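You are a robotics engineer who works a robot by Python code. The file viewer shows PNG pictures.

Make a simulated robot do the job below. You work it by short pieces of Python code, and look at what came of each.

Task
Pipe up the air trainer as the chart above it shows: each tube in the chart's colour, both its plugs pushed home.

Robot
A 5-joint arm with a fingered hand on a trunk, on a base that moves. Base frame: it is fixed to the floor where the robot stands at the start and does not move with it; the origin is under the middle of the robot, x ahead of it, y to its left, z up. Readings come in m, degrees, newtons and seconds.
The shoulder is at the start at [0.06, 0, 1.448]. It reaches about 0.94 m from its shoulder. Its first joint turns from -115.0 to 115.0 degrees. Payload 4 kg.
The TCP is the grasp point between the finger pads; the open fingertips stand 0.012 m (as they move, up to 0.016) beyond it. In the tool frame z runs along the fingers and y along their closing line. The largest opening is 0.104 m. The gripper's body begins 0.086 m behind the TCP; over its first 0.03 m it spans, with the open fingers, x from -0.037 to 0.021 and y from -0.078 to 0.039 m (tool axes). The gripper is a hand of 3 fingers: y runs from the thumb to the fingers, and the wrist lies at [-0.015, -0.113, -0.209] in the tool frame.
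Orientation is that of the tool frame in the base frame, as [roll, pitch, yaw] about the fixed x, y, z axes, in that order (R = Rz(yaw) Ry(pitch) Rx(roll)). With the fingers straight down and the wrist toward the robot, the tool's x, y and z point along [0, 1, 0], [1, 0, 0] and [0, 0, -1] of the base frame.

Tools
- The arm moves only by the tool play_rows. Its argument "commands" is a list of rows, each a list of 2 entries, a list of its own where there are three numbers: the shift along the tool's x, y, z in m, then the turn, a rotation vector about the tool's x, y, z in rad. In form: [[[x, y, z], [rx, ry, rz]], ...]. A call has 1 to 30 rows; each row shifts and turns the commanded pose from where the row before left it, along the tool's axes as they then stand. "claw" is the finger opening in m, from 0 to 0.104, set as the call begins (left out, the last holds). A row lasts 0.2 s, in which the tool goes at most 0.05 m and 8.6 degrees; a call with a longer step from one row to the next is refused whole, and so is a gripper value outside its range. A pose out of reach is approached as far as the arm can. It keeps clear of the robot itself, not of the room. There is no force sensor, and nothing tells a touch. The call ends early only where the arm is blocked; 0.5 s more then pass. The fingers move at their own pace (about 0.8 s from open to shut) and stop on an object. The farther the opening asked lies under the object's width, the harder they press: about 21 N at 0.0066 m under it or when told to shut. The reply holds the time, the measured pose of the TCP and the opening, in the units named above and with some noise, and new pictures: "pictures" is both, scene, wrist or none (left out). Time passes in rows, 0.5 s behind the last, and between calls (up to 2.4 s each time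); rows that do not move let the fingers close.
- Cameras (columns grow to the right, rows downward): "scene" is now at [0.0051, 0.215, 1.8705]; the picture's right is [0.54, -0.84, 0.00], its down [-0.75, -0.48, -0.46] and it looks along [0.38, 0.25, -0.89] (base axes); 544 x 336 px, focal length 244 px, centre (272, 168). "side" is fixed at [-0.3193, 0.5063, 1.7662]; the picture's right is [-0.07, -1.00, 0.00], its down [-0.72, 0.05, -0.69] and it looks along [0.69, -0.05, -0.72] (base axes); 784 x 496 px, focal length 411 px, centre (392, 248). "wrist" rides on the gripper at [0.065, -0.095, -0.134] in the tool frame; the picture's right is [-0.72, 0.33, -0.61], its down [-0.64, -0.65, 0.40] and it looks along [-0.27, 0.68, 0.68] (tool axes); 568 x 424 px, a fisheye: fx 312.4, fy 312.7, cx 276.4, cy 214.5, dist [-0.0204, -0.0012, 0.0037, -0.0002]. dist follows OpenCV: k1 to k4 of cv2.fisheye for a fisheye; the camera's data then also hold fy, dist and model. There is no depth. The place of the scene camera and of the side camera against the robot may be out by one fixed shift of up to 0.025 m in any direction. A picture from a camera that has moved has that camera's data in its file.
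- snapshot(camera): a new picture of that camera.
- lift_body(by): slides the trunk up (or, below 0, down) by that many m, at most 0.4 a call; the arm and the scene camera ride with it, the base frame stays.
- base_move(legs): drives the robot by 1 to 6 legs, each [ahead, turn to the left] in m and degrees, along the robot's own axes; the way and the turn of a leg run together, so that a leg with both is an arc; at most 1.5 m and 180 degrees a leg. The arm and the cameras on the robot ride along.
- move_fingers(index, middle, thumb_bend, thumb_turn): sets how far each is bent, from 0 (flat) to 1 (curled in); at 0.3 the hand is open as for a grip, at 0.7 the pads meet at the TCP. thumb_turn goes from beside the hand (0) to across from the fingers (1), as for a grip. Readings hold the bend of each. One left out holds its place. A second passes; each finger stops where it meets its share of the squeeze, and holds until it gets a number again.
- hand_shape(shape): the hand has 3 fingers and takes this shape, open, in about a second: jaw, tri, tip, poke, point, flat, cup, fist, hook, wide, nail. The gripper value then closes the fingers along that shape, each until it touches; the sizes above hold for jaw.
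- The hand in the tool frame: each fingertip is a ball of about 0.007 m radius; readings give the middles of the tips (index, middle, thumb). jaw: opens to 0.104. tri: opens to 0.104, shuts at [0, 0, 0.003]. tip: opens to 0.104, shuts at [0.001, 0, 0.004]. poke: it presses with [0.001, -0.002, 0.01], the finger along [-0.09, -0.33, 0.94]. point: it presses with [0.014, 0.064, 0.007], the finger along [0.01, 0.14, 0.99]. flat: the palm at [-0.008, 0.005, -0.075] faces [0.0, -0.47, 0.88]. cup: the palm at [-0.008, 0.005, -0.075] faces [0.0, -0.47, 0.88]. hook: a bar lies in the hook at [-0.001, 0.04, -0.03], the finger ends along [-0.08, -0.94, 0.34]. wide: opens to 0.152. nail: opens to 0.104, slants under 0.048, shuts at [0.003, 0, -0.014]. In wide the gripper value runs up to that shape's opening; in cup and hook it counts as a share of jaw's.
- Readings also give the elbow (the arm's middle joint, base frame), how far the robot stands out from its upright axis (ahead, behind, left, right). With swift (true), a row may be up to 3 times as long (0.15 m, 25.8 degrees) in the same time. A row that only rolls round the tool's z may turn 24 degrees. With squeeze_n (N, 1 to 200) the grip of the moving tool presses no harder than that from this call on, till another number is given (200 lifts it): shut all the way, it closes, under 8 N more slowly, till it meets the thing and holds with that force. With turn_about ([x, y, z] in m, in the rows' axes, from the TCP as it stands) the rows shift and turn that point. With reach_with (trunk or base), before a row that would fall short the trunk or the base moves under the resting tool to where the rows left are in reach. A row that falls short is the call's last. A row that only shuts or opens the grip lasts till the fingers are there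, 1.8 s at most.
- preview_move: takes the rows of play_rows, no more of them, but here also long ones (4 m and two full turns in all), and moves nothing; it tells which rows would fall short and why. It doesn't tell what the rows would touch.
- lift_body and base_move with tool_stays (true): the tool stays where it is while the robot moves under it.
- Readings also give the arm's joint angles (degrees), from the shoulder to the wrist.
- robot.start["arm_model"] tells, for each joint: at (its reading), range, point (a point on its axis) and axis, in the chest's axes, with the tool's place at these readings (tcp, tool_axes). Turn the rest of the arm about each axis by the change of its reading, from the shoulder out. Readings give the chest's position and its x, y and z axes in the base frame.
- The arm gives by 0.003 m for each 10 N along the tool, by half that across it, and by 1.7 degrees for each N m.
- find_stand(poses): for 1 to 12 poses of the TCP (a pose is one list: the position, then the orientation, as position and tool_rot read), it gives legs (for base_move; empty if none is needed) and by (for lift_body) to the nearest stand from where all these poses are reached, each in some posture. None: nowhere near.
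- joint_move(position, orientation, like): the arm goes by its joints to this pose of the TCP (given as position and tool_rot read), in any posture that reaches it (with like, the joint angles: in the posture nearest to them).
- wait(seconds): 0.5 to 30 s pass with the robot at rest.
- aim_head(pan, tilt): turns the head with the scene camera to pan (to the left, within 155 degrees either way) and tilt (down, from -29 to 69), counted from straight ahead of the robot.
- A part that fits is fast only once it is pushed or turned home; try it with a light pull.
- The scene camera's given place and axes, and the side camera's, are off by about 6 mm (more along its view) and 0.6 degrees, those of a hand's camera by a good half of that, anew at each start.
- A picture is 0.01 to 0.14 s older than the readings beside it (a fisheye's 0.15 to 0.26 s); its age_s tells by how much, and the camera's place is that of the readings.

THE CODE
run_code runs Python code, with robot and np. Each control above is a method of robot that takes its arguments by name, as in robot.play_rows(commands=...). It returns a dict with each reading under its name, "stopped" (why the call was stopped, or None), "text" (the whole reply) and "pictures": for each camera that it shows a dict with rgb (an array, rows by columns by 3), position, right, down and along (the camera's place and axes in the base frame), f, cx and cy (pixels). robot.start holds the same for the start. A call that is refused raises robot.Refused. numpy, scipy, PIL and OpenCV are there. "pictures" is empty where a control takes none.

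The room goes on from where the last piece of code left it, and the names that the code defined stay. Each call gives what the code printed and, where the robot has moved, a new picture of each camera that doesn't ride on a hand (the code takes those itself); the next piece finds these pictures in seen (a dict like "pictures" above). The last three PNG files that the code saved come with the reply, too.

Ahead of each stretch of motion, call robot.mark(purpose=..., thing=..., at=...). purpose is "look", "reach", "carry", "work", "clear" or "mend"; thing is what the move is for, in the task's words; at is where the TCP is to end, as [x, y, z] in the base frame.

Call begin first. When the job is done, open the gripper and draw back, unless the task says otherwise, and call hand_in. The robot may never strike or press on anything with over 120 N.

Request:
begin()

```text
The code runs in /workdir/runs/start0.
clock: 0.0
position: [0.2968, -0.1391, 1.0199]
tool_rot: [-180.0, -0.4, 56.0]
grip_width: 0.1037
shape: jaw
bend: [0.3, 0.3, 0.3, 0.97]
fingertips: [[0.0058, 0.0589, 0.0029], [-0.0108, 0.0595, 0.0033], [0.0006, -0.0594, 0.0016]]
joint angles: [33.6, 67.5, 0.0, 146.4, 0.0, -70.9, 0.6]
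elbow: [0.3344, -0.1792, 1.5428]
trunk travel left (down, up): [-0.961, 0.029]
robot x, y, heading: [-0.0013, -0.0026, 0.0]
stands out: [0.416, 0.286, 0.326, 0.326]
chest position: [0.0004, 0.0012, 1.4478]
chest axes: [[1.0, 0.0, 0.0], [0.0, 1.0, 0.0], [0.0, 0.0, 1.0]]
head pan, tilt: [32.9, 62.8]
at 0 s; pictures: scene, side
```

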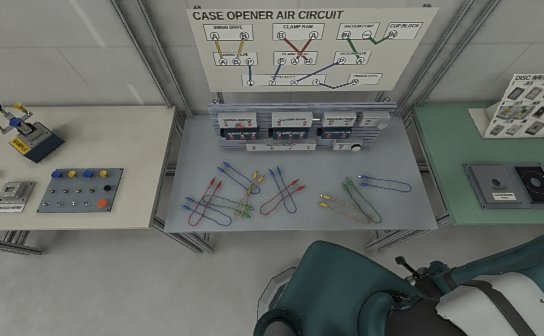

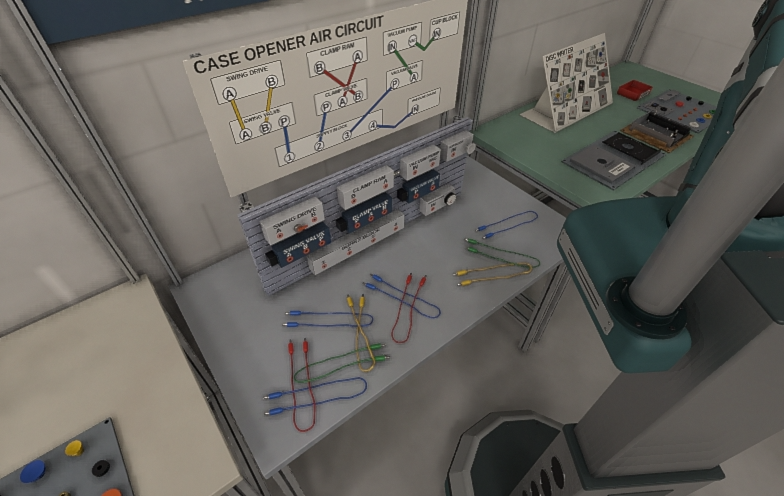

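```python
import json, numpy as np
from PIL import Image
s=robot.start
for k,v in s.items():
    if k not in('pictures',): print(k, v if k!='text' else '')
for k,p in s['pictures'].items():
    print(k,{a:(b if a!='rgb' else b.shape) for a,b in p.items()})
def crop(img,box,scale,name):
    im=Image.fromarray(np.asarray(img).astype(np.uint8)).crop(box)
    im=im.resize((int(im.width*scale),int(im.height*scale)),Image.LANCZOS); im.save(name); return im
crop(s['pictures']['side']['rgb'],(170,0,490,200),4,'a.png')
crop(s['pictures']['side']['rgb'],(230,110,490,300),5,'b.png')
crop(s['pictures']['side']['rgb'],(240,190,560,450),4,'c.png')
```

```text
stopped None
text 
clock 0.0
position [0.2968, -0.1391, 1.0199]
tool_rot [-180.0, -0.4, 56.0]
grip_width 0.1037
shape jaw
bend [0.3, 0.3, 0.3, 0.97]
fingertips [[0.0058, 0.0589, 0.0029], [-0.0108, 0.0595, 0.0033], [0.0006, -0.0594, 0.0016]]
joint angles [33.6, 67.5, 0.0, 146.4, 0.0, -70.9, 0.6]
elbow [0.3344, -0.1792, 1.5428]
trunk travel left (down, up) [-0.961, 0.029]
robot x, y, heading [-0.0013, -0.0026, 0.0]
stands out [0.416, 0.286, 0.326, 0.326]
chest position [0.0004, 0.0012, 1.4478]
chest axes [[1.0, 0.0, 0.0], [0.0, 1.0, 0.0], [0.0, 0.0, 1.0]]
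head pan, tilt [32.9, 62.8]
arm_model {'at': [33.61, 67.47, 0.0, 146.44, 0.0, -70.9, 0.63], 'range': [[-112.0, 112.0], [-18.0, 155.0], [0.0, 0.0], [2.0, 147.0], [0.0, 0.0], [-115.0, 115.0], [-172.0, 172.0]], 'point': [[0.06, 0.0, -0.0999], [0.06, 0.0, 0.0001], [0.1383, -0.0521, 0.0391], [0.3329, -0.1815, 0.0956], [0.3061, -0.1636, -0.0194], [0.194, -0.0891, -0.2196], [0.2291, -0.1124, -0.2755]], 'axis': [[0.0, 0.0, -1.0], [0.5536, 0.8328, 0.0], [0.0, 0.0, 0.0], [0.5536, 0.8328, 0.0], [0.0, 0.0, 0.0], [0.5536, 0.8328, 0.0], [0.5012, -0.3331, -0.7986]], 'slides': [False, False, False, False, False, False, False], 'tcp': [0.2972, -0.1391, -0.4287], 'tool_axes': [[0.5609, 0.8279, 0.0067], [0.8279, -0.5609, 0.0], [0.0037, 0.0055, -1.0]]}
scene {'position': array([0.0051, 0.215 , 1.8705]), 'right': array([ 0.5429, -0.8398,  0.    ]), 'down': array([-0.7471, -0.483 , -0.4567]), 'along': array([ 0.3836,  0.248 , -0.8896]), 'f': 243.9, 'cx': 272.0, 'cy': 168.0, 'age_s': 0.037, 'rgb': (336, 544, 3)}
wrist {'position': array([ 0.2553, -0.0323,  1.1547]), 'right': array([-0.1354, -0.7816,  0.6089]), 'down': array([-0.8982, -0.1626, -0.4084]), 'along': array([ 0.4181, -0.6022, -0.68  ]), 'f': 312.4, 'cx': 276.4, 'cy': 214.5, 'fy': 312.7, 'dist': array([-0.0204, -0.0012,  0.0037, -0.0002]), 'model': 'fisheye', 'age_s': 0.209, 'rgb': (424, 568, 3)}
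side {'position': array([-0.3193,  0.5063,  1.7662]), 'right': array([-0.0709, -0.9975,  0.    ]), 'down': array([-0.7218,  0.0513, -0.6902]), 'along': array([ 0.6885, -0.0489, -0.7236]), 'f': 411.3, 'cx': 392.0, 'cy': 248.0, 'age_s': 0.023, 'rgb': (496, 784, 3)}
at 0 s; pictures: a.png, b.png, c.png
```

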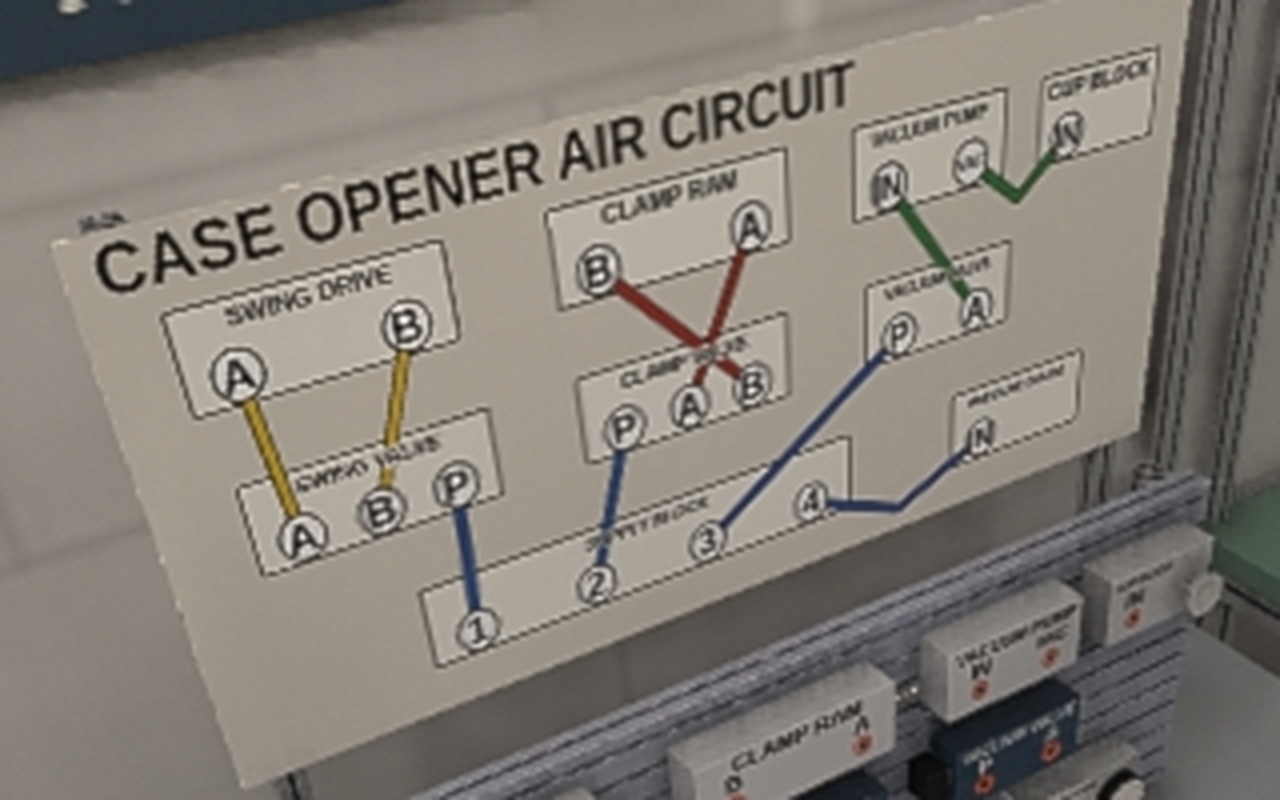

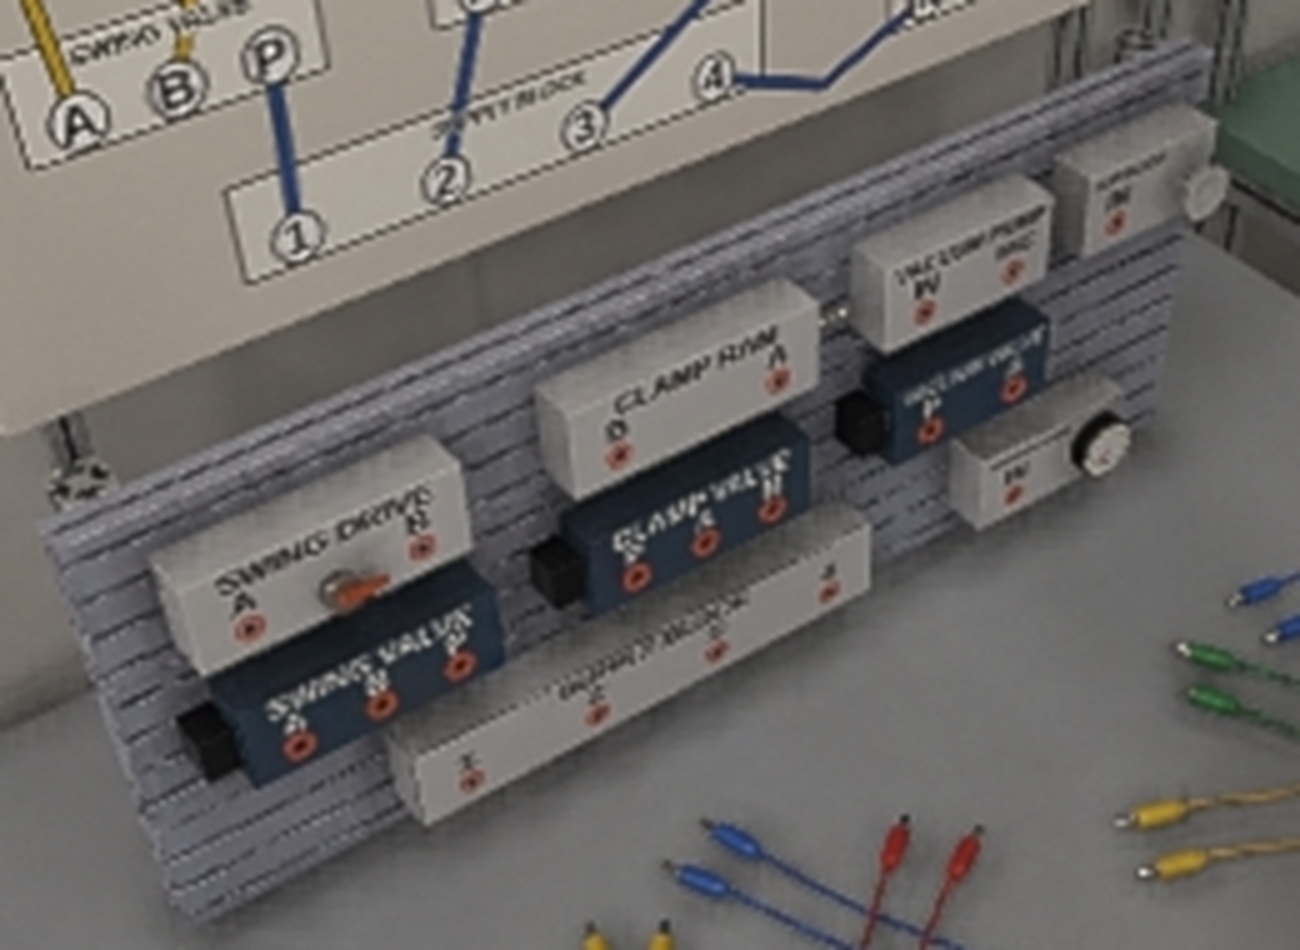

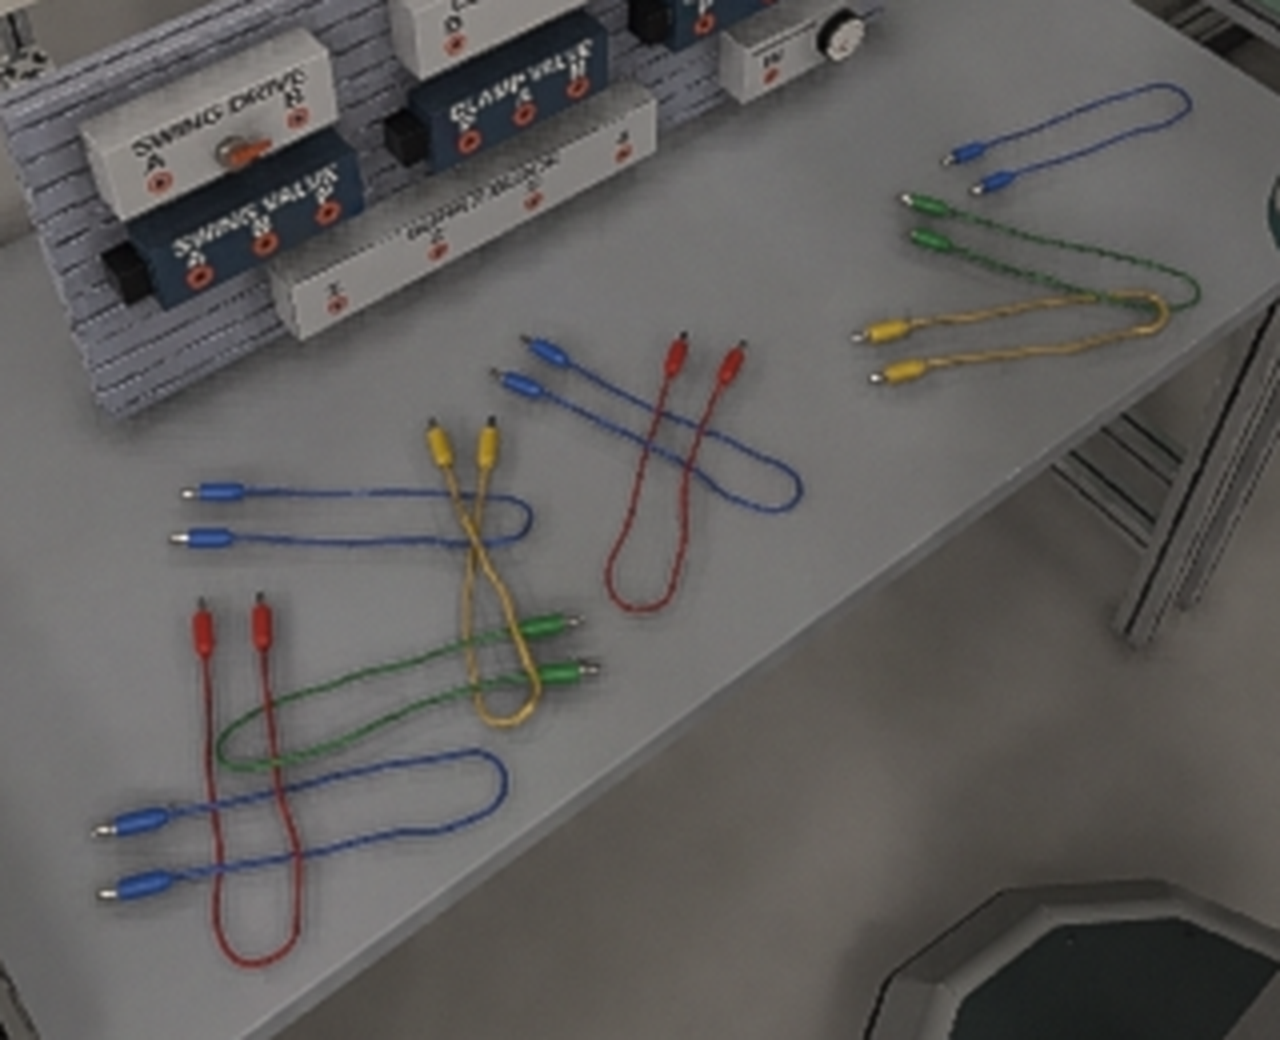

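```python
import time, os
print(os.cpu_count())
print([a for a in dir(robot) if not a.startswith('_')])
t=time.time()
def avg(cam,n=6):
    L=[robot.snapshot(camera=cam) for i in range(n)]
    p=dict(L[-1]['pictures'][cam]); p['rgb']=np.mean([l['pictures'][cam]['rgb'].astype(float) for l in L],0)
    p['raw']=L
    return p
sc0=avg('scene'); sd0=avg('side'); wr0=avg('wrist',3)
print(time.time()-t)
print(sc0['raw'][-1]['text'])
print({k:v for k,v in sc0['raw'][-1].items() if k not in('pictures','text')})
crop(sc0['rgb'],(150,0,450,250),4.5,'a.png')
crop(wr0['rgb'],(0,0,568,424),2,'b.png')
crop(sd0['rgb'],(0,0,784,496),1.8,'c.png')
```

```text
2
['Refused', 'start']
13.199995994567871
taken
{'stopped': None, 'taken': ''}
at 0 s; pictures: a.png, b.png, c.png
```

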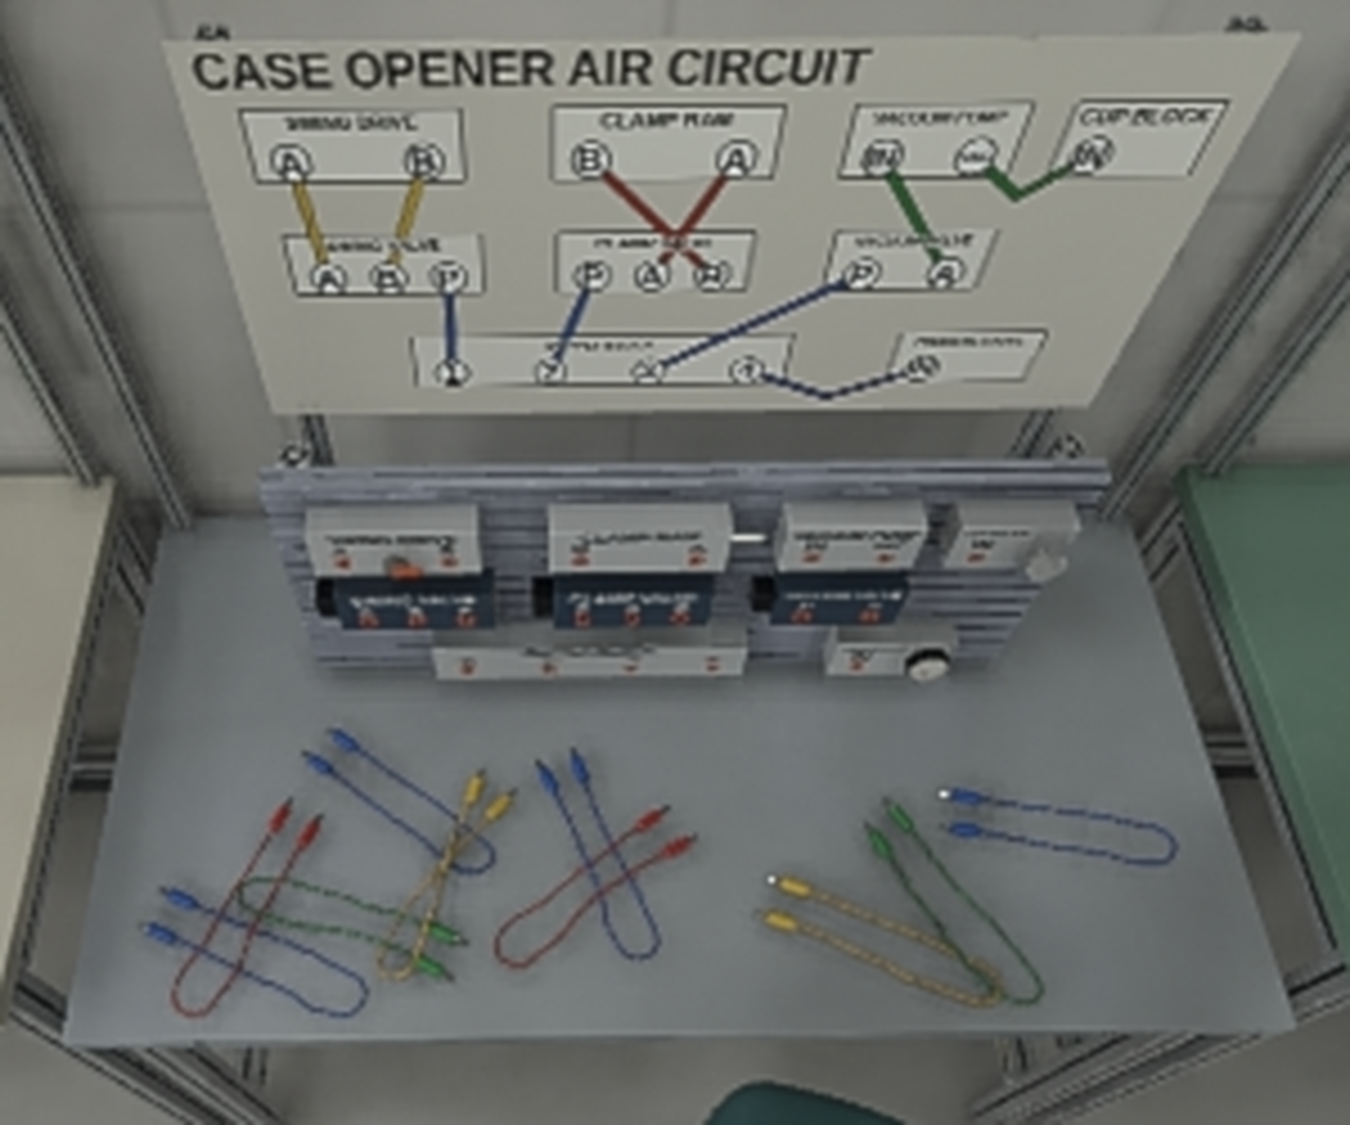

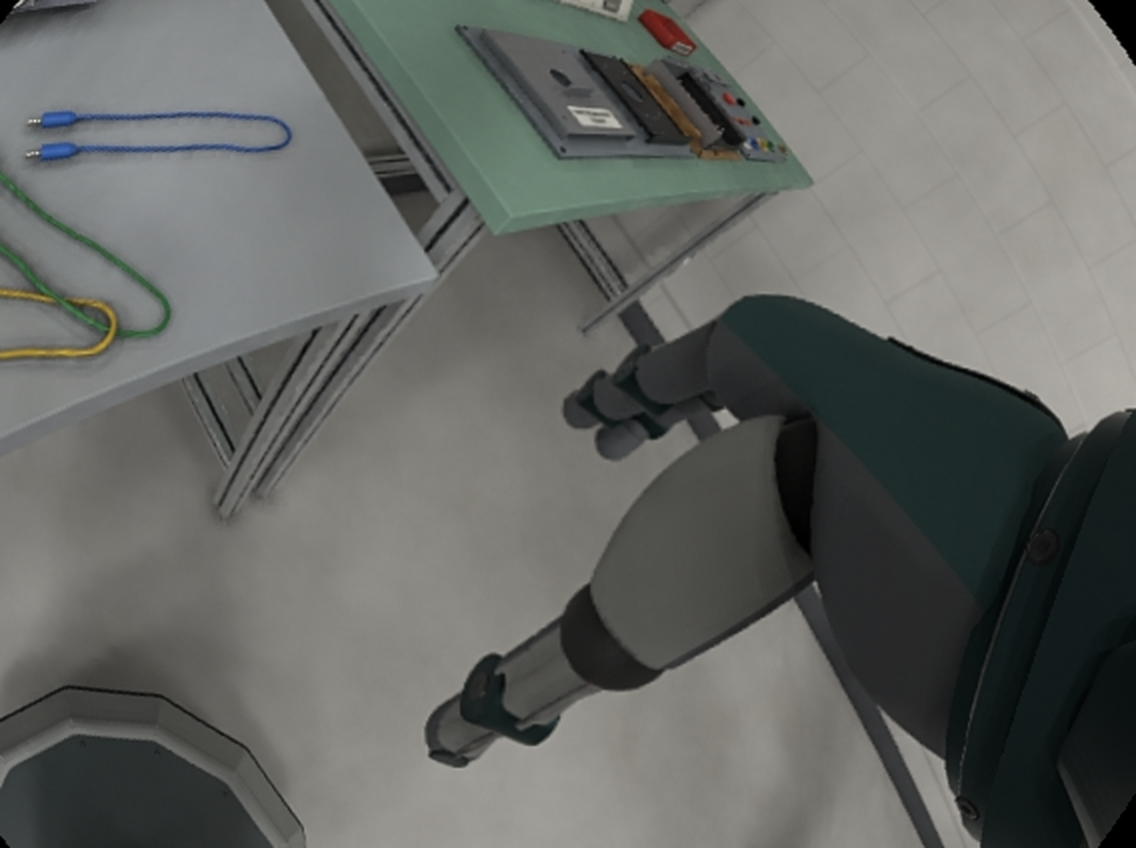

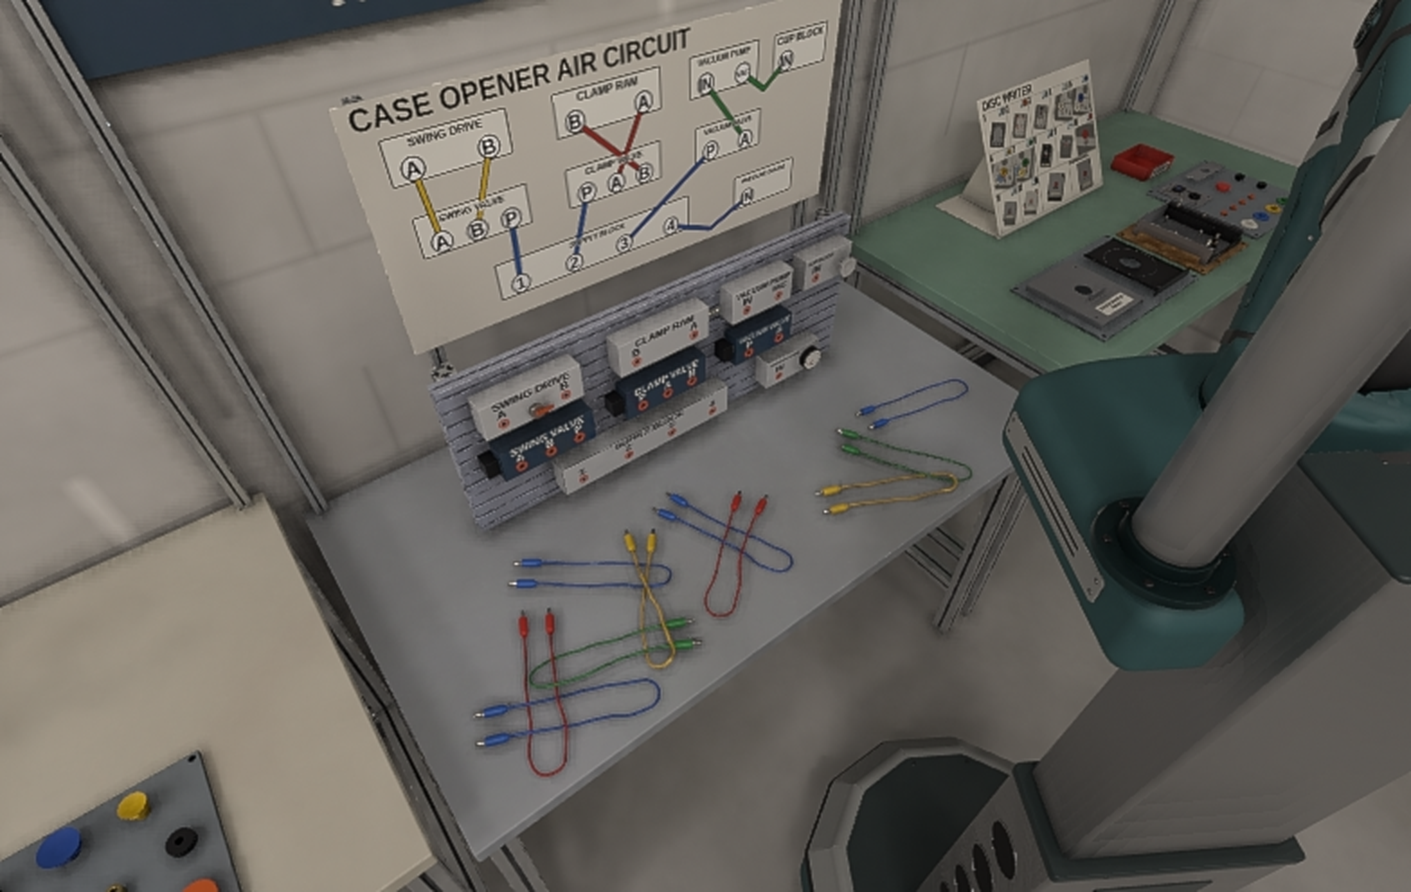

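```python
src=r'''
import numpy as np, cv2, pickle
from PIL import Image, ImageDraw
from scipy.spatial.transform import Rotation as Rot
from scipy.optimize import least_squares
np.set_printoptions(precision=4,suppress=True,linewidth=150)
def unit(v):
    v=np.asarray(v,float); return v/np.linalg.norm(v)
def camR(p):
    M=np.array([p['right'],p['down'],p['along']],float).T
    u,s,vt=np.linalg.svd(M); return u@vt
def ray_c(p,uv):
    u,v=uv
    if p.get('model')=='fisheye':
        x=(u-p['cx'])/p['f']; y=(v-p['cy'])/p['fy']; td=np.hypot(x,y); th=td; k=p['dist']
        for i in range(8): th=td/(1+k[0]*th**2+k[1]*th**4+k[2]*th**6+k[3]*th**8)
        if td<1e-9: return np.array([0,0,1.])
        return np.array([np.sin(th)*x/td,np.sin(th)*y/td,np.cos(th)])
    return unit([(u-p['cx'])/p['f'],(v-p['cy'])/p['f'],1])
def ray(p,uv): return camR(p)@ray_c(p,uv)
def proj_c(p,Q):
    Q=np.asarray(Q,float)
    if p.get('model')=='fisheye':
        r=np.hypot(Q[...,0],Q[...,1])+1e-12; th=np.arctan2(r,Q[...,2]); k=p['dist']
        td=th*(1+k[0]*th**2+k[1]*th**4+k[2]*th**6+k[3]*th**8)
        return np.stack([p['cx']+p['f']*td*Q[...,0]/r,p['cy']+p['fy']*td*Q[...,1]/r],-1)
    return np.stack([p['cx']+p['f']*Q[...,0]/Q[...,2],p['cy']+p['f']*Q[...,1]/Q[...,2]],-1)
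def proj(p,P): return proj_c(p,(np.asarray(P,float)-p['position'])@camR(p))
def tri(obs):
    A=np.zeros((3,3)); b=np.zeros(3)
    for p,uv in obs:
        d=ray(p,uv); M=np.eye(3)-np.outer(d,d); A+=M; b+=M@p['position']
    X=np.linalg.solve(A,b)
    return X,[np.linalg.norm(np.cross(X-p['position'],ray(p,uv))) for p,uv in obs]
def onplane(p,uv,p0,n):
    d=ray(p,uv); return p['position']+d*np.dot(np.asarray(p0)-p['position'],n)/np.dot(d,n)
def onz(p,uv,z): return onplane(p,uv,[0,0,z],np.array([0,0,1.]))
def crop(img,box,scale,name,pts=None,grid=0,gain=1.0):
    box=[int(round(b)) for b in box]
    im=Image.fromarray(np.clip(np.asarray(img)*gain,0,255).astype(np.uint8)).crop(box)
    im=im.resize((int(im.width*scale),int(im.height*scale)),Image.BICUBIC)
    d=ImageDraw.Draw(im)
    f=lambda u,v:((u+.5-box[0])*scale,(v+.5-box[1])*scale)
    if grid:
        for u in range(-(-box[0]//grid)*grid,box[2],grid):
            x,_=f(u,0); d.line([(x,0),(x,8)],fill=(255,255,0)); d.text((x+2,8),str(u),fill=(255,255,0))
        for v in range(-(-box[1]//grid)*grid,box[3],grid):
            _,y=f(0,v); d.line([(0,y),(8,y)],fill=(255,255,0)); d.text((10,y-5),str(v),fill=(255,255,0))
    for q in (pts or []):
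        x,y=f(q[0],q[1]); c=q[3] if len(q)>3 else (255,0,255)
        d.line([(x-4,y),(x+4,y)],fill=c); d.line([(x,y-4),(x,y+4)],fill=c)
        if len(q)>2 and q[2]: d.text((x+4,y+3),str(q[2]),fill=c)
    if name: im.save(name)
    return im
'''
open('lib0.py','w').write(src); exec(src)
def c2(box,sc,x,y): return (box[0]+x/sc-.5, box[1]+y/sc-.5)
S=lambda x,y:c2((150,0),4.5,x,y); B=lambda x,y:c2((230,110),5,x,y); C=lambda x,y:c2((240,190),4,x,y)
pp={'SD_A':(S(342,563),B(249,628)),'SD_B':(S(450,561),B(422,548)),'CR_B':(S(580,560),B(619,456)),'CR_A':(S(697,560),B(778,381)),
'VP_IN':(S(811,558),B(924,313)),'VP_VAC':(S(886,558),B(1013,271)),'CB_IN':(S(976,558),B(1115,222)),
'SV_A':(S(369,620),B(299,746)),'SV_B':(S(417,620),B(381,705)),'SV_P':(S(467,619),B(459,666)),
'CV_P':(S(583,619),B(636,577)),'CV_A':(S(632,618),B(705,542)),'CV_B':(S(681,618),B(771,508)),'VV_P':(S(802,616),B(930,430)),'VV_A':(S(870,616),B(1013,388)),
'S1':(S(467,668),B(471,780)),'S2':(S(549,668),B(597,713)),'S3':(S(631,666),B(716,652)),'S4':(S(712,665),B(828,592)),'PG_IN':(S(856,665),B(1015,494))}
def refine_red(img,uv,r=3):
    u,v=uv
    for it in range(3):
        u0,v0=int(round(u)),int(round(v)); w=img[v0-r:v0+r+1,u0-r:u0+r+1]
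        s=w[...,0]-(w[...,1]+w[...,2])/2; s=np.clip(s-np.percentile(s,30)-5,0,None)
        yy,xx=np.mgrid[v0-r:v0+r+1,u0-r:u0+r+1]; u=(s*xx).sum()/s.sum(); v=(s*yy).sum()/s.sum()
    return u,v
obs0={}
for k,(a,b) in pp.items():
    a2=refine_red(sc0['rgb'],a,2); b2=refine_red(sd0['rgb'],b,4)
    obs0[k]=(a2,b2)
    X,e=tri([(sc0,a2),(sd0,b2)]); print(k,X,np.round(e,4),np.round(np.subtract(a2,a),1),np.round(np.subtract(b2,b),1))
pl={'B1a':(S(343,741),C(221,492)),'B1b':(S(320,764),C(211,537)),'R1a':(S(280,817),C(203,633)),'R1b':(S(310,833),C(262,627)),
'B2a':(S(181,897),C(142,821)),'B2b':(S(162,934),C(144,885)),'Y1a':(S(473,789),C(439,447)),'Y1b':(S(500,806),C(488,445)),
'G1a':(S(446,935),C(544,626)),'G1b':(S(432,966),C(561,672)),'B3a':(S(547,780),C(521,385)),'B3b':(S(580,768),C(549,352)),
'R2a':(S(650,819),C(676,357)),'R2b':(S(677,847),C(732,367)),'Y2a':(S(793,886),C(887,332)),'Y2b':(S(779,921),C(904,371)),
'G2a':(S(878,842),C(929,239)),'G2b':(S(898,817),C(929,205)),'B4a':(S(965,796),C(968,153)),'B4b':(S(963,829),C(996,183))}
for k,(a,b) in pl.items():
    X,e=tri([(sc0,a),(sd0,b)]); print(k,X,np.round(e,4))
F=lambda x,y:c2((0,0),1.8,x,y)
for k,a,b in [('tabFL',S(68,1034),F(478,855)),('tabBL',S(163,517),F(305,519)),('panTL',S(260,472),F(433,392)),('panTR',S(1110,468),F(851,218)),('chartTL',S(163,42),F(329,108)),('chartBL',S(272,412),F(416,352)),('chartBR',S(1090,406),F(819,194))]:
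    print(k,*tri([(sc0,a),(sd0,b)]))
W=lambda x,y:c2((0,0),2,x,y)
print(tri([(sc0,S(1293,1027)),(wr0,W(438,277))]))
print(tri([(sc0,pl['B4a'][0]),(wr0,W(58,119))]),tri([(sd0,pl['B4a'][1]),(wr0,W(58,119))]))
print(tri([(sc0,pl['B4b'][0]),(wr0,W(58,151))]),tri([(sd0,pl['B4b'][1]),(wr0,W(58,151))]))
```

```text
SD_A [0.4382 0.7332 1.0316] [0.0062 0.0062] [0.2 0.1] [0.3 0.2]
SD_B [0.494  0.65   1.0308] [0.0064 0.0064] [-0.3  0.3] [ 0.1 -0.1]
CR_B [0.5651 0.5463 1.0286] [0.0063 0.0063] [0.2 0.2] [-0.  -0.1]
CR_A [0.6244 0.4543 1.0304] [0.0062 0.0062] [-0.3 -0. ] [ 0.1 -0.2]
VP_IN [0.6891 0.3626 1.027 ] [0.0055 0.0055] [ 0.2 -0.1] [ 0.2 -0.2]
VP_VAC [0.7253 0.3038 1.0281] [0.0061 0.0061] [-0.2  0.2] [0. 0.]
CB_IN [0.7723 0.2316 1.0286] [0.0059 0.0059] [-0.2 -0. ] [0.3 0.2]
SV_A [0.4436 0.725  0.9361] [0.0075 0.0075] [-0.   0.4] [ 0.2 -0.1]
SV_B [0.4701 0.6824 0.9377] [0.0072 0.0072] [0.1 0.3] [ 0.3 -0.2]
SV_P [0.4983 0.6413 0.9365] [0.0072 0.0072] [-0.2  0.4] [ 0.2 -0.1]
CV_P [0.565  0.5419 0.9358] [0.0069 0.0069] [-0.1  0.1] [0.1 0. ]
CV_A [0.5952 0.5    0.9327] [0.0071 0.0071] [0.1 0.2] [0.2 0.2]
CV_B [0.6225 0.4585 0.933 ] [0.0067 0.0067] [-0.1  0. ] [0.3 0.3]
VV_P [0.6926 0.3539 0.9323] [0.0064 0.0064] [0.  0.1] [0.2 0.1]
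VV_A [0.729  0.2953 0.9333] [0.0066 0.0066] [-0.1  0.3] [0.3 0.3]
S1 [0.4948 0.6455 0.8427] [0.0077 0.0077] [0.  0.4] [0.1 0. ]
S2 [0.5456 0.5708 0.8397] [0.0081 0.0081] [0.  0.5] [0.1 0.3]
S3 [0.594  0.4949 0.8409] [0.0082 0.0082] [-0.1  0.9] [ 0.4 -0.2]
S4 [0.65   0.4211 0.8357] [0.0067 0.0067] [0.2 0.2] [ 0.3 -0.1]
PG_IN [0.7377 0.287  0.8355] [0.0069 0.0069] [0.2 0.1] [-0.2  0.1]
B1a [0.3658 0.7276 0.7953] [0.0073 0.0073]
B1b [0.3295 0.7315 0.7942] [0.0071 0.0071]
R1a [0.2571 0.7304 0.7894] [0.0075 0.0075]
R1b [0.2605 0.6923 0.7869] [0.0073 0.0073]
B2a [0.1287 0.7549 0.7941] [0.0059 0.0059]
B2b [0.0894 0.748  0.7906] [0.0079 0.0079]
Y1a [0.3978 0.5741 0.7902] [0.0075 0.0075]
Y1b [0.3973 0.5382 0.7896] [0.0078 0.0078]
G1a [0.2475 0.5038 0.787 ] [0.0079 0.0079]
G1b [0.212  0.4951 0.79  ] [0.0068 0.0068]
B3a [0.4514 0.5125 0.7893] [0.0077 0.0077]
B3b [0.4846 0.4903 0.7866] [0.0074 0.0074]
R2a [0.4735 0.3935 0.7861] [0.0071 0.0071]
R2b [0.4603 0.3523 0.787 ] [0.0067 0.0067]
Y2a [0.4885 0.2276 0.7852] [0.0062 0.0062]
Y2b [0.4448 0.2228 0.7901] [0.007 0.007]
G2a [0.5821 0.1748 0.7874] [0.007 0.007]
G2b [0.618  0.1687 0.7909] [0.0062 0.0062]
B4a [0.6878 0.1177 0.7802] [0.0071 0.0071]
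B4b [0.6478 0.1035 0.7827] [0.0063 0.0063]
tabFL [-0.04    0.7616  0.772 ] [np.float64(0.003967643085008689), np.float64(0.003967643085008594)]
tabBL [0.503  1.1266 0.7722] [np.float64(0.004386161165475242), np.float64(0.004386161165475222)]
panTL [0.4438 0.8183 1.096 ] [np.float64(0.0029418450611077515), np.float64(0.0029418450611074626)]
panTR [0.8768 0.1616 1.088 ] [np.float64(0.0009838952390362641), np.float64(0.0009838952390362687)]
chartTL [0.4987 0.8421 1.4457] [np.float64(0.005322915965805048), np.float64(0.0053229159658048815)]
chartBL [0.4935 0.8401 1.122 ] [np.float64(0.007032347389519294), np.float64(0.007032347389519324)]
chartBR [0.9252 0.2089 1.1065] [np.float64(0.004760258193142103), np.float64(0.004760258193142292)]
(array([ 0.6321, -0.2658,  0.7652]), [np.float64(0.0024581953622726705), np.float64(0.0024581953622726566)])
(array([0.6737, 0.1155, 0.7897]), [np.float64(0.0033309955631834116), np.float64(0.003330995563183399)]) (array([0.6904, 0.123 , 0.7774]), [np.float64(0.004378136065779471), np.float64(0.004378136065779526)])
(array([0.6385, 0.1007, 0.7872]), [np.float64(0.0022320872012032756), np.float64(0.0022320872012032075)]) (array([0.6534, 0.1066, 0.7763]), [np.float64(0.004230948203407196), np.float64(0.004230948203407112)])
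at 0 s; pictures: none, as the robot has not moved
```

```python
for l in wr0['raw']:
    p=l['pictures']['wrist']; print(p['position'],p['right'],p['along'],p['age_s'])
for l in sc0['raw'][:3]:
    p=l['pictures']['scene']; print(p['position'],p['right'],p['along'],p['age_s'])
src=r'''
AM=robot.start['arm_model']
JI=[0,1,3,5,6]
Q0=np.array([AM['at'][i] for i in JI]); PT=np.array([AM['point'][i] for i in JI]); AX=np.array([unit(AM['axis'][i]) for i in JI])
QR=np.array([AM['range'][i] for i in JI])
_R0=np.array(AM['tool_axes']).T; _u,_s,_vt=np.linalg.svd(_R0); R0=_u@_vt; P0=np.array(AM['tcp'])
def rv(v): return Rot.from_rotvec(v).as_matrix()
def Rz(d):
    c,s=np.cos(np.radians(d)),np.sin(np.radians(d)); return np.array([[c,-s,0],[s,c,0],[0,0,1.]])
def rpy2R(r): return Rot.from_euler('xyz',r,degrees=True).as_matrix()
def R2rpy(R): return Rot.from_matrix(R).as_euler('xyz',degrees=True)
def ang(Ra,Rb): return np.degrees(Rot.from_matrix(Ra.T@Rb).magnitude())
def fk_chest(q,full=False):
    R=np.eye(3); t=np.zeros(3); pts=[]
    for i in range(5):
        pts.append(R@PT[i]+t)
        Ri=rv(AX[i]*np.radians(q[i]-Q0[i])); ti=PT[i]-Ri@PT[i]
        t=R@ti+t; R=R@Ri
    return (R@P0+t,R@R0,pts) if full else (R@P0+t,R@R0)
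def fk(q,st,full=False):
    # st = x,y,heading,chest z
    B=Rz(st[2]); o=np.array([st[0],st[1],st[3]]); r=fk_chest(q,full)
    return (B@r[0]+o,B@r[1],[B@x+o for x in r[2]]) if full else (B@r[0]+o,B@r[1])
A_T=R0.T@AX[4]; W_T=R0.T@(PT[3]-P0)
'''
open('lib1.py','w').write(src); exec(src)
print(A_T,W_T,np.linalg.norm(PT[2]-PT[1]),np.linalg.norm(PT[3]-PT[2]))
for q in ([0,0,0,0,0],[0,90,0,0,0],[0,90,90,0,0],[0,90,0,0,90]):
    p,R,pts=fk_chest(q,True); print(q,p,pts[2],pts[3],R@A_T,R[:,0])
r=robot.preview_move(commands=[[[0,0,-0.05],[0,0,0]]]); print(r)
r=robot.preview_move(commands=[[[0.05,0,0],[0,0,0]]]); print(r)
r=robot.preview_move(commands=[[[0.01,0,0],[0,0,0]]]); print(r)
r=robot.preview_move(commands=[[[0.0,0,0],[0,0,0.03]]]); print(r)
F=lambda x,y:c2((0,0),1.8,x,y)
crop(sc0['rgb'],(0,100,544,336),2.5,'a.png',grid=20)
crop(wr0['rgb'],(0,30,160,190),7,'b.png',grid=10)
```

```text
[ 0.2553 -0.0323  1.1547] [-0.1354 -0.7816  0.6089] [ 0.4181 -0.6022 -0.68  ] 0.209
[ 0.2553 -0.0323  1.1547] [-0.1354 -0.7816  0.6089] [ 0.4181 -0.6022 -0.68  ] 0.209
[ 0.2553 -0.0323  1.1547] [-0.1354 -0.7816  0.6089] [ 0.4181 -0.6022 -0.68  ] 0.209
[0.0051 0.215  1.8705] [ 0.5429 -0.8398  0.    ] [ 0.3836  0.248  -0.8896] 0.037
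[0.0051 0.215  1.8705] [ 0.5429 -0.8398  0.    ] [ 0.3836  0.248  -0.8896] 0.037
[0.0051 0.215  1.8705] [ 0.5429 -0.8398  0.    ] [ 0.3836  0.248  -0.8896] 0.037
[0.     0.6018 0.7986] [-0.0151 -0.1135 -0.2092] 0.34137502837788236 0.35662586838309973
[0, 0, 0, 0, 0] [0.0952 0.0151 0.9295] [ 0.0974 -0.0001  0.3394] [ 0.06   -0.      0.6941] [-0.0002  0.0001  1.    ] [ 0.  1. -0.]
[0, 90, 0, 0, 0] [ 0.9894  0.015  -0.0351] [ 0.3993 -0.0001 -0.0373] [ 0.754  -0.0001  0.0001] [ 1.     -0.      0.0002] [0. 1. 0.]
[0, 90, 90, 0, 0] [ 0.4015  0.0151 -0.6273] [ 0.3993 -0.0001 -0.0373] [ 0.4367 -0.     -0.3919] [ 0.0002  0.0001 -1.    ] [0.0001 1.     0.    ]
[0, 90, 0, 0, 90] [0.9894 0.0352 0.0152] [ 0.3993 -0.0001 -0.0373] [ 0.754  -0.0001  0.0001] [ 1.     -0.      0.0002] [-0.0002 -0.      1.    ]
{'stopped': None, 'text': 'would fall short: row 1 (row 1: joint 3 at its end (1 is at the shoulder); short by 0.049 m and 0.0 degrees; the last pose is in reach with the trunk moved by -0.8 m; with reach_with the robot looks for a place from which the rows are in reach)\nfingertips at the last pose, as now bent (base frame): [[0.348, -0.167, 1.066], [0.34, -0.182, 1.065], [0.248, -0.106, 1.067]]', 'would fall short': 'row 1 (row 1: joint 3 at its end (1 is at the shoulder); short by 0.049 m and 0.0 degrees; the last pose is in reach with the trunk moved by -0.8 m; with reach_with the robot looks for a place from which the rows are in reach)', 'fingertips at the last pose, as now bent (base frame)': [[0.348, -0.167, 1.066], [0.34, -0.182, 1.065], [0.248, -0.106, 1.067]], 'pictures': {}}
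{'stopped': None, 'text': 'would fall short: row 1 (row 1: joint 3 at its end (1 is at the shoulder); short by 0.046 m and 0.0 degrees; no clear posture reaches the last pose from here; with reach_with the robot looks for a place from which the rows are in reach)\nfingertips at the last pose, as now bent (base frame): [[0.377, -0.125, 1.017], [0.368, -0.14, 1.016], [0.276, -0.065, 1.018]]', 'would fall short': 'row 1 (row 1: joint 3 at its end (1 is at the shoulder); short by 0.046 m and 0.0 degrees; no clear posture reaches the last pose from here; with reach_with the robot looks for a place from which the rows are in reach)', 'fingertips at the last pose, as now bent (base frame)': [[0.377, -0.125, 1.017], [0.368, -0.14, 1.016], [0.276, -0.065, 1.018]], 'pictures': {}}
{'stopped': None, 'text': 'every row is in reach\nfingertips at the last pose, as now bent (base frame): [[0.354, -0.158, 1.017], [0.346, -0.173, 1.015], [0.254, -0.098, 1.018]]', 'every row is in reach': '', 'fingertips at the last pose, as now bent (base frame)': [[0.354, -0.158, 1.017], [0.346, -0.173, 1.015], [0.254, -0.098, 1.018]], 'pictures': {}}
{'stopped': None, 'text': 'every row is in reach\nfingertips at the last pose, as now bent (base frame): [[0.348, -0.168, 1.016], [0.339, -0.183, 1.015], [0.249, -0.105, 1.017]]', 'every row is in reach': '', 'fingertips at the last pose, as now bent (base frame)': [[0.348, -0.168, 1.016], [0.339, -0.183, 1.015], [0.249, -0.105, 1.017]], 'pictures': {}}
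at 0 s; pictures: scene, side, a.png, b.png
```

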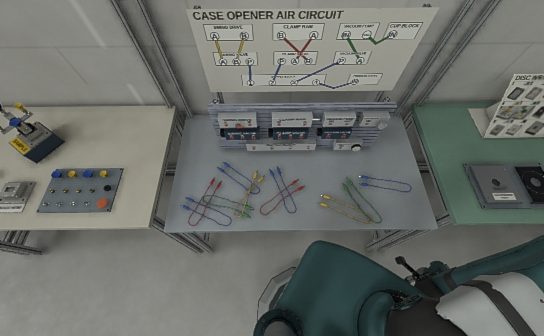

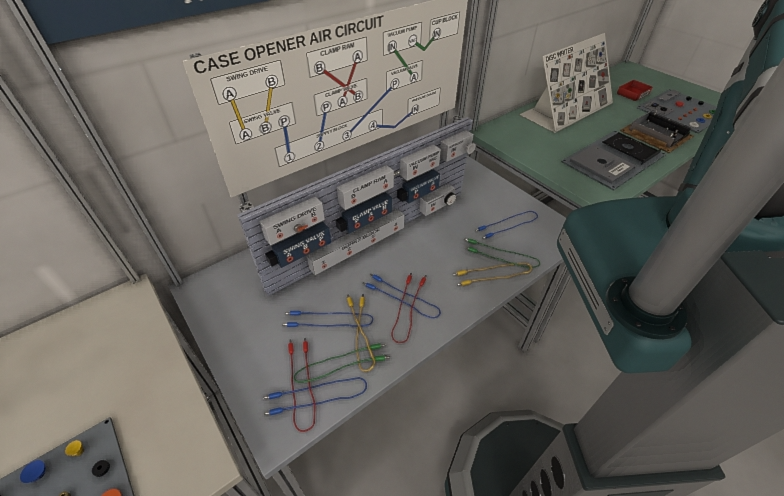

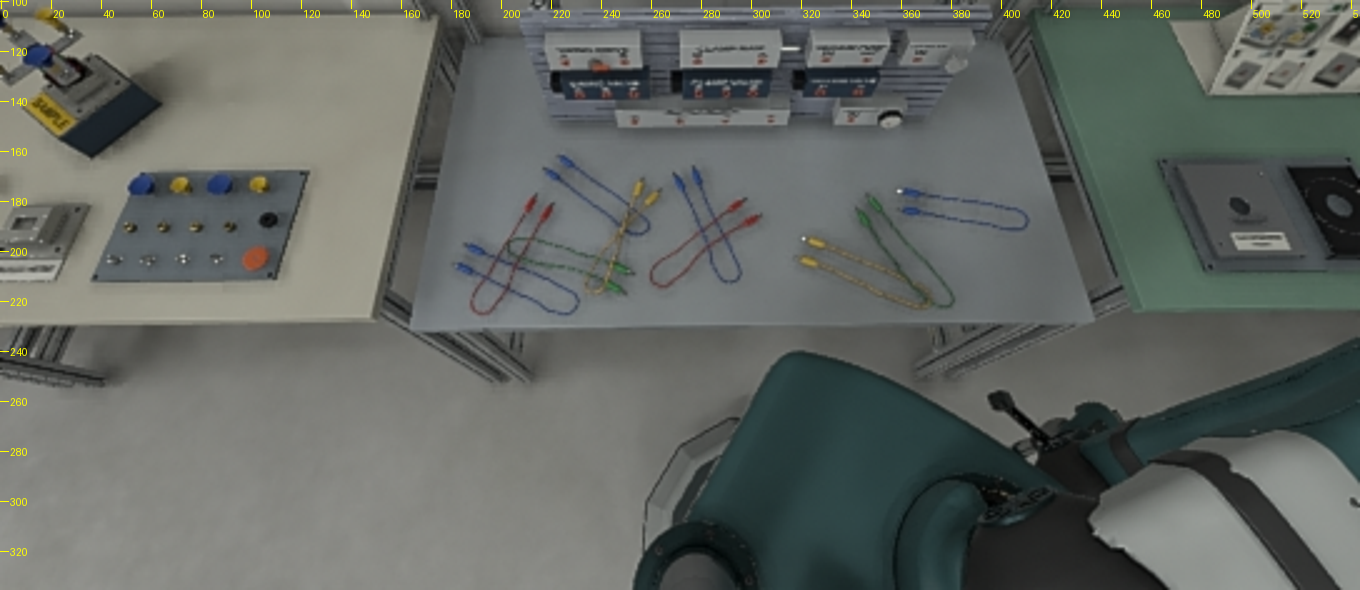

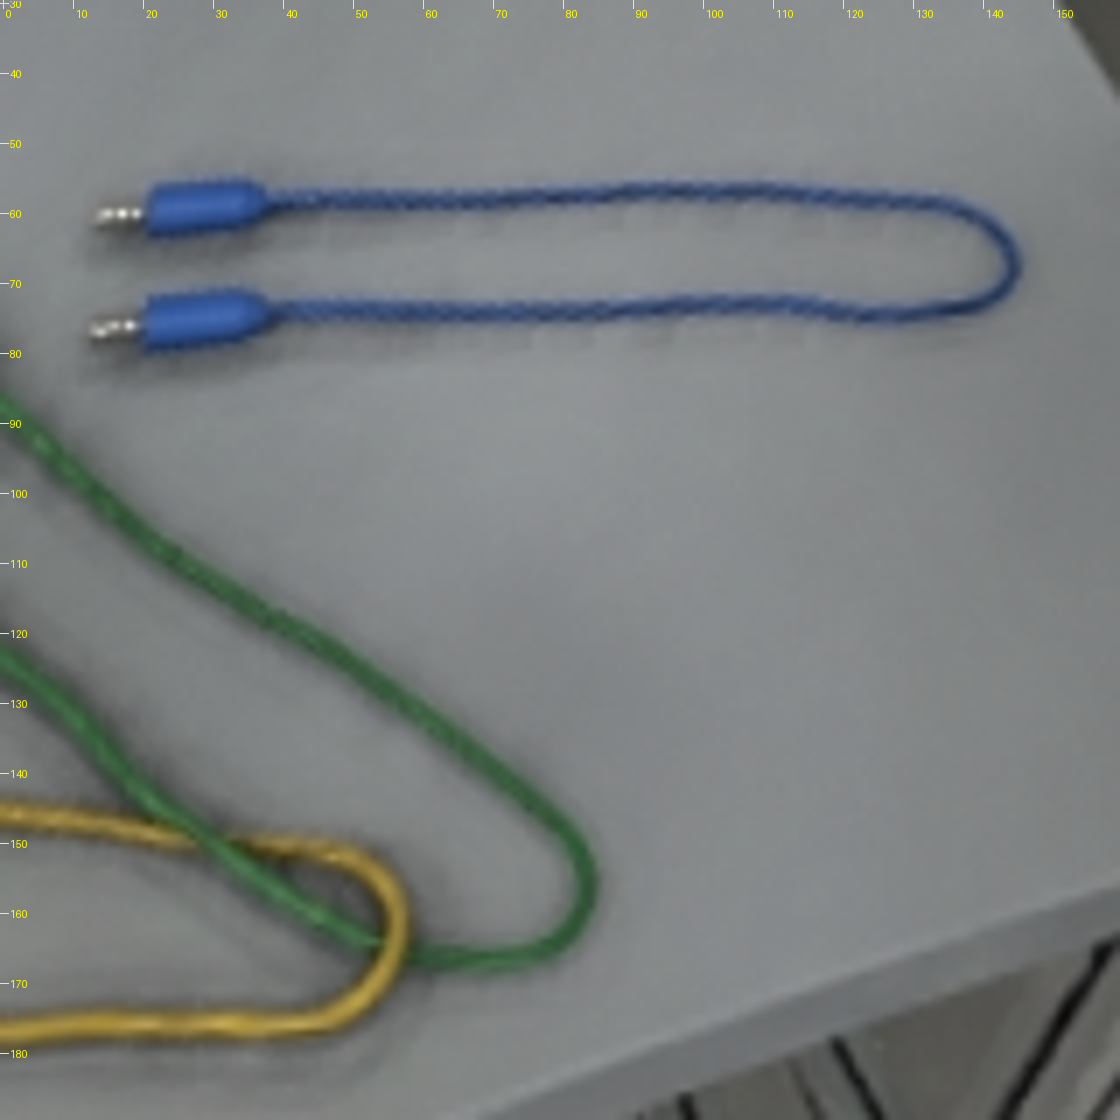

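```python
print('chest FL',tri([(sc0,(317,242)),(sd0,(572,213))]))
print('pole base',tri([(sc0,(278,330)),(sd0,(645,300))]))
for uv in [(295,267),(271,278),(258,300),(257,322)]: print('base sc',onz(sc0,uv,0.25),onz(sc0,uv,0.15))
for uv in [(488,411),(528,412),(461,435),(447,470),(563,425)]: print('base sd',onz(sd0,uv,0.25),onz(sd0,uv,0.15))
N=np.array([0.833,0.553,0]); U=np.array([0.553,-0.833,0])
for uv in [(201,252),(212,252),(366,250),(378,251),(40,253)]:
    X=onz(sc0,uv,0); print('foot',X,X@U,X@N)
for uv in [(150,227),(164,231),(436,229),(453,223)]:
    X=onz(sc0,uv,0.775); print('corner',X,X@U,X@N)
crop(sd0['rgb'],(400,150,784,496),3,'a.png',grid=20,gain=1.6)
crop(sc0['rgb'],(140,200,544,336),3.3,'b.png',grid=20,gain=1.5)
crop(sd0['rgb'],(250,260,450,445),7,'c.png',grid=20,gain=1.4)
```

```text
chest FL (array([0.1399, 0.1897, 1.3393]), [np.float64(0.0030812586163581866), np.float64(0.0030812586163582577)])
pole base (array([-0.0382,  0.1742,  1.3551]), [np.float64(0.0006042153779431462), np.float64(0.0006042153779431258)])
base sc [0.2034 0.1739 0.25  ] [0.2156 0.1714 0.15  ]
base sc [0.0708 0.2647 0.25  ] [0.0748 0.2677 0.15  ]
base sc [-0.0689  0.2646  0.25  ] [-0.0735  0.2676  0.15  ]
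base sc [-0.1621  0.2077  0.25  ] [-0.1724  0.2072  0.15  ]
base sd [0.2675 0.1088 0.25  ] [0.3062 0.0826 0.15  ]
base sd [ 0.2533 -0.0376  0.25  ] [ 0.2911 -0.0734  0.15  ]
base sd [0.1899 0.2243 0.25  ] [0.2235 0.2057 0.15  ]
base sd [0.081  0.2924 0.25  ] [0.1074 0.2783 0.15  ]
base sd [ 0.1982 -0.1496  0.25  ] [ 0.2324 -0.1929  0.15  ]
foot [-0.0517  0.7976  0.    ] -0.6930057249646971 0.39804353440359835
foot [-0.0079  0.73    0.    ] -0.6124429674484233 0.39706363167700925
foot [ 0.6177 -0.2119  0.    ] 0.5180774327528572 0.39735667812245
foot [ 0.6589 -0.2886  0.    ] 0.6047978211358079 0.38926738691286766
foot [-0.6962  1.7818 -0.    ] -1.8692033792977198 0.40536558405026124
corner [-0.0702  0.8188  0.775 ] -0.7208617760996315 0.3943290338599714
corner [-0.0491  0.7533  0.775 ] -0.6546107331825132 0.3756948901114078
corner [ 0.6182 -0.2625  0.775 ] 0.5604759337888032 0.36979630896484855
corner [ 0.6872 -0.3194  0.775 ] 0.6460185261311897 0.39580059980042903
at 0 s; pictures: a.png, b.png, c.png
```

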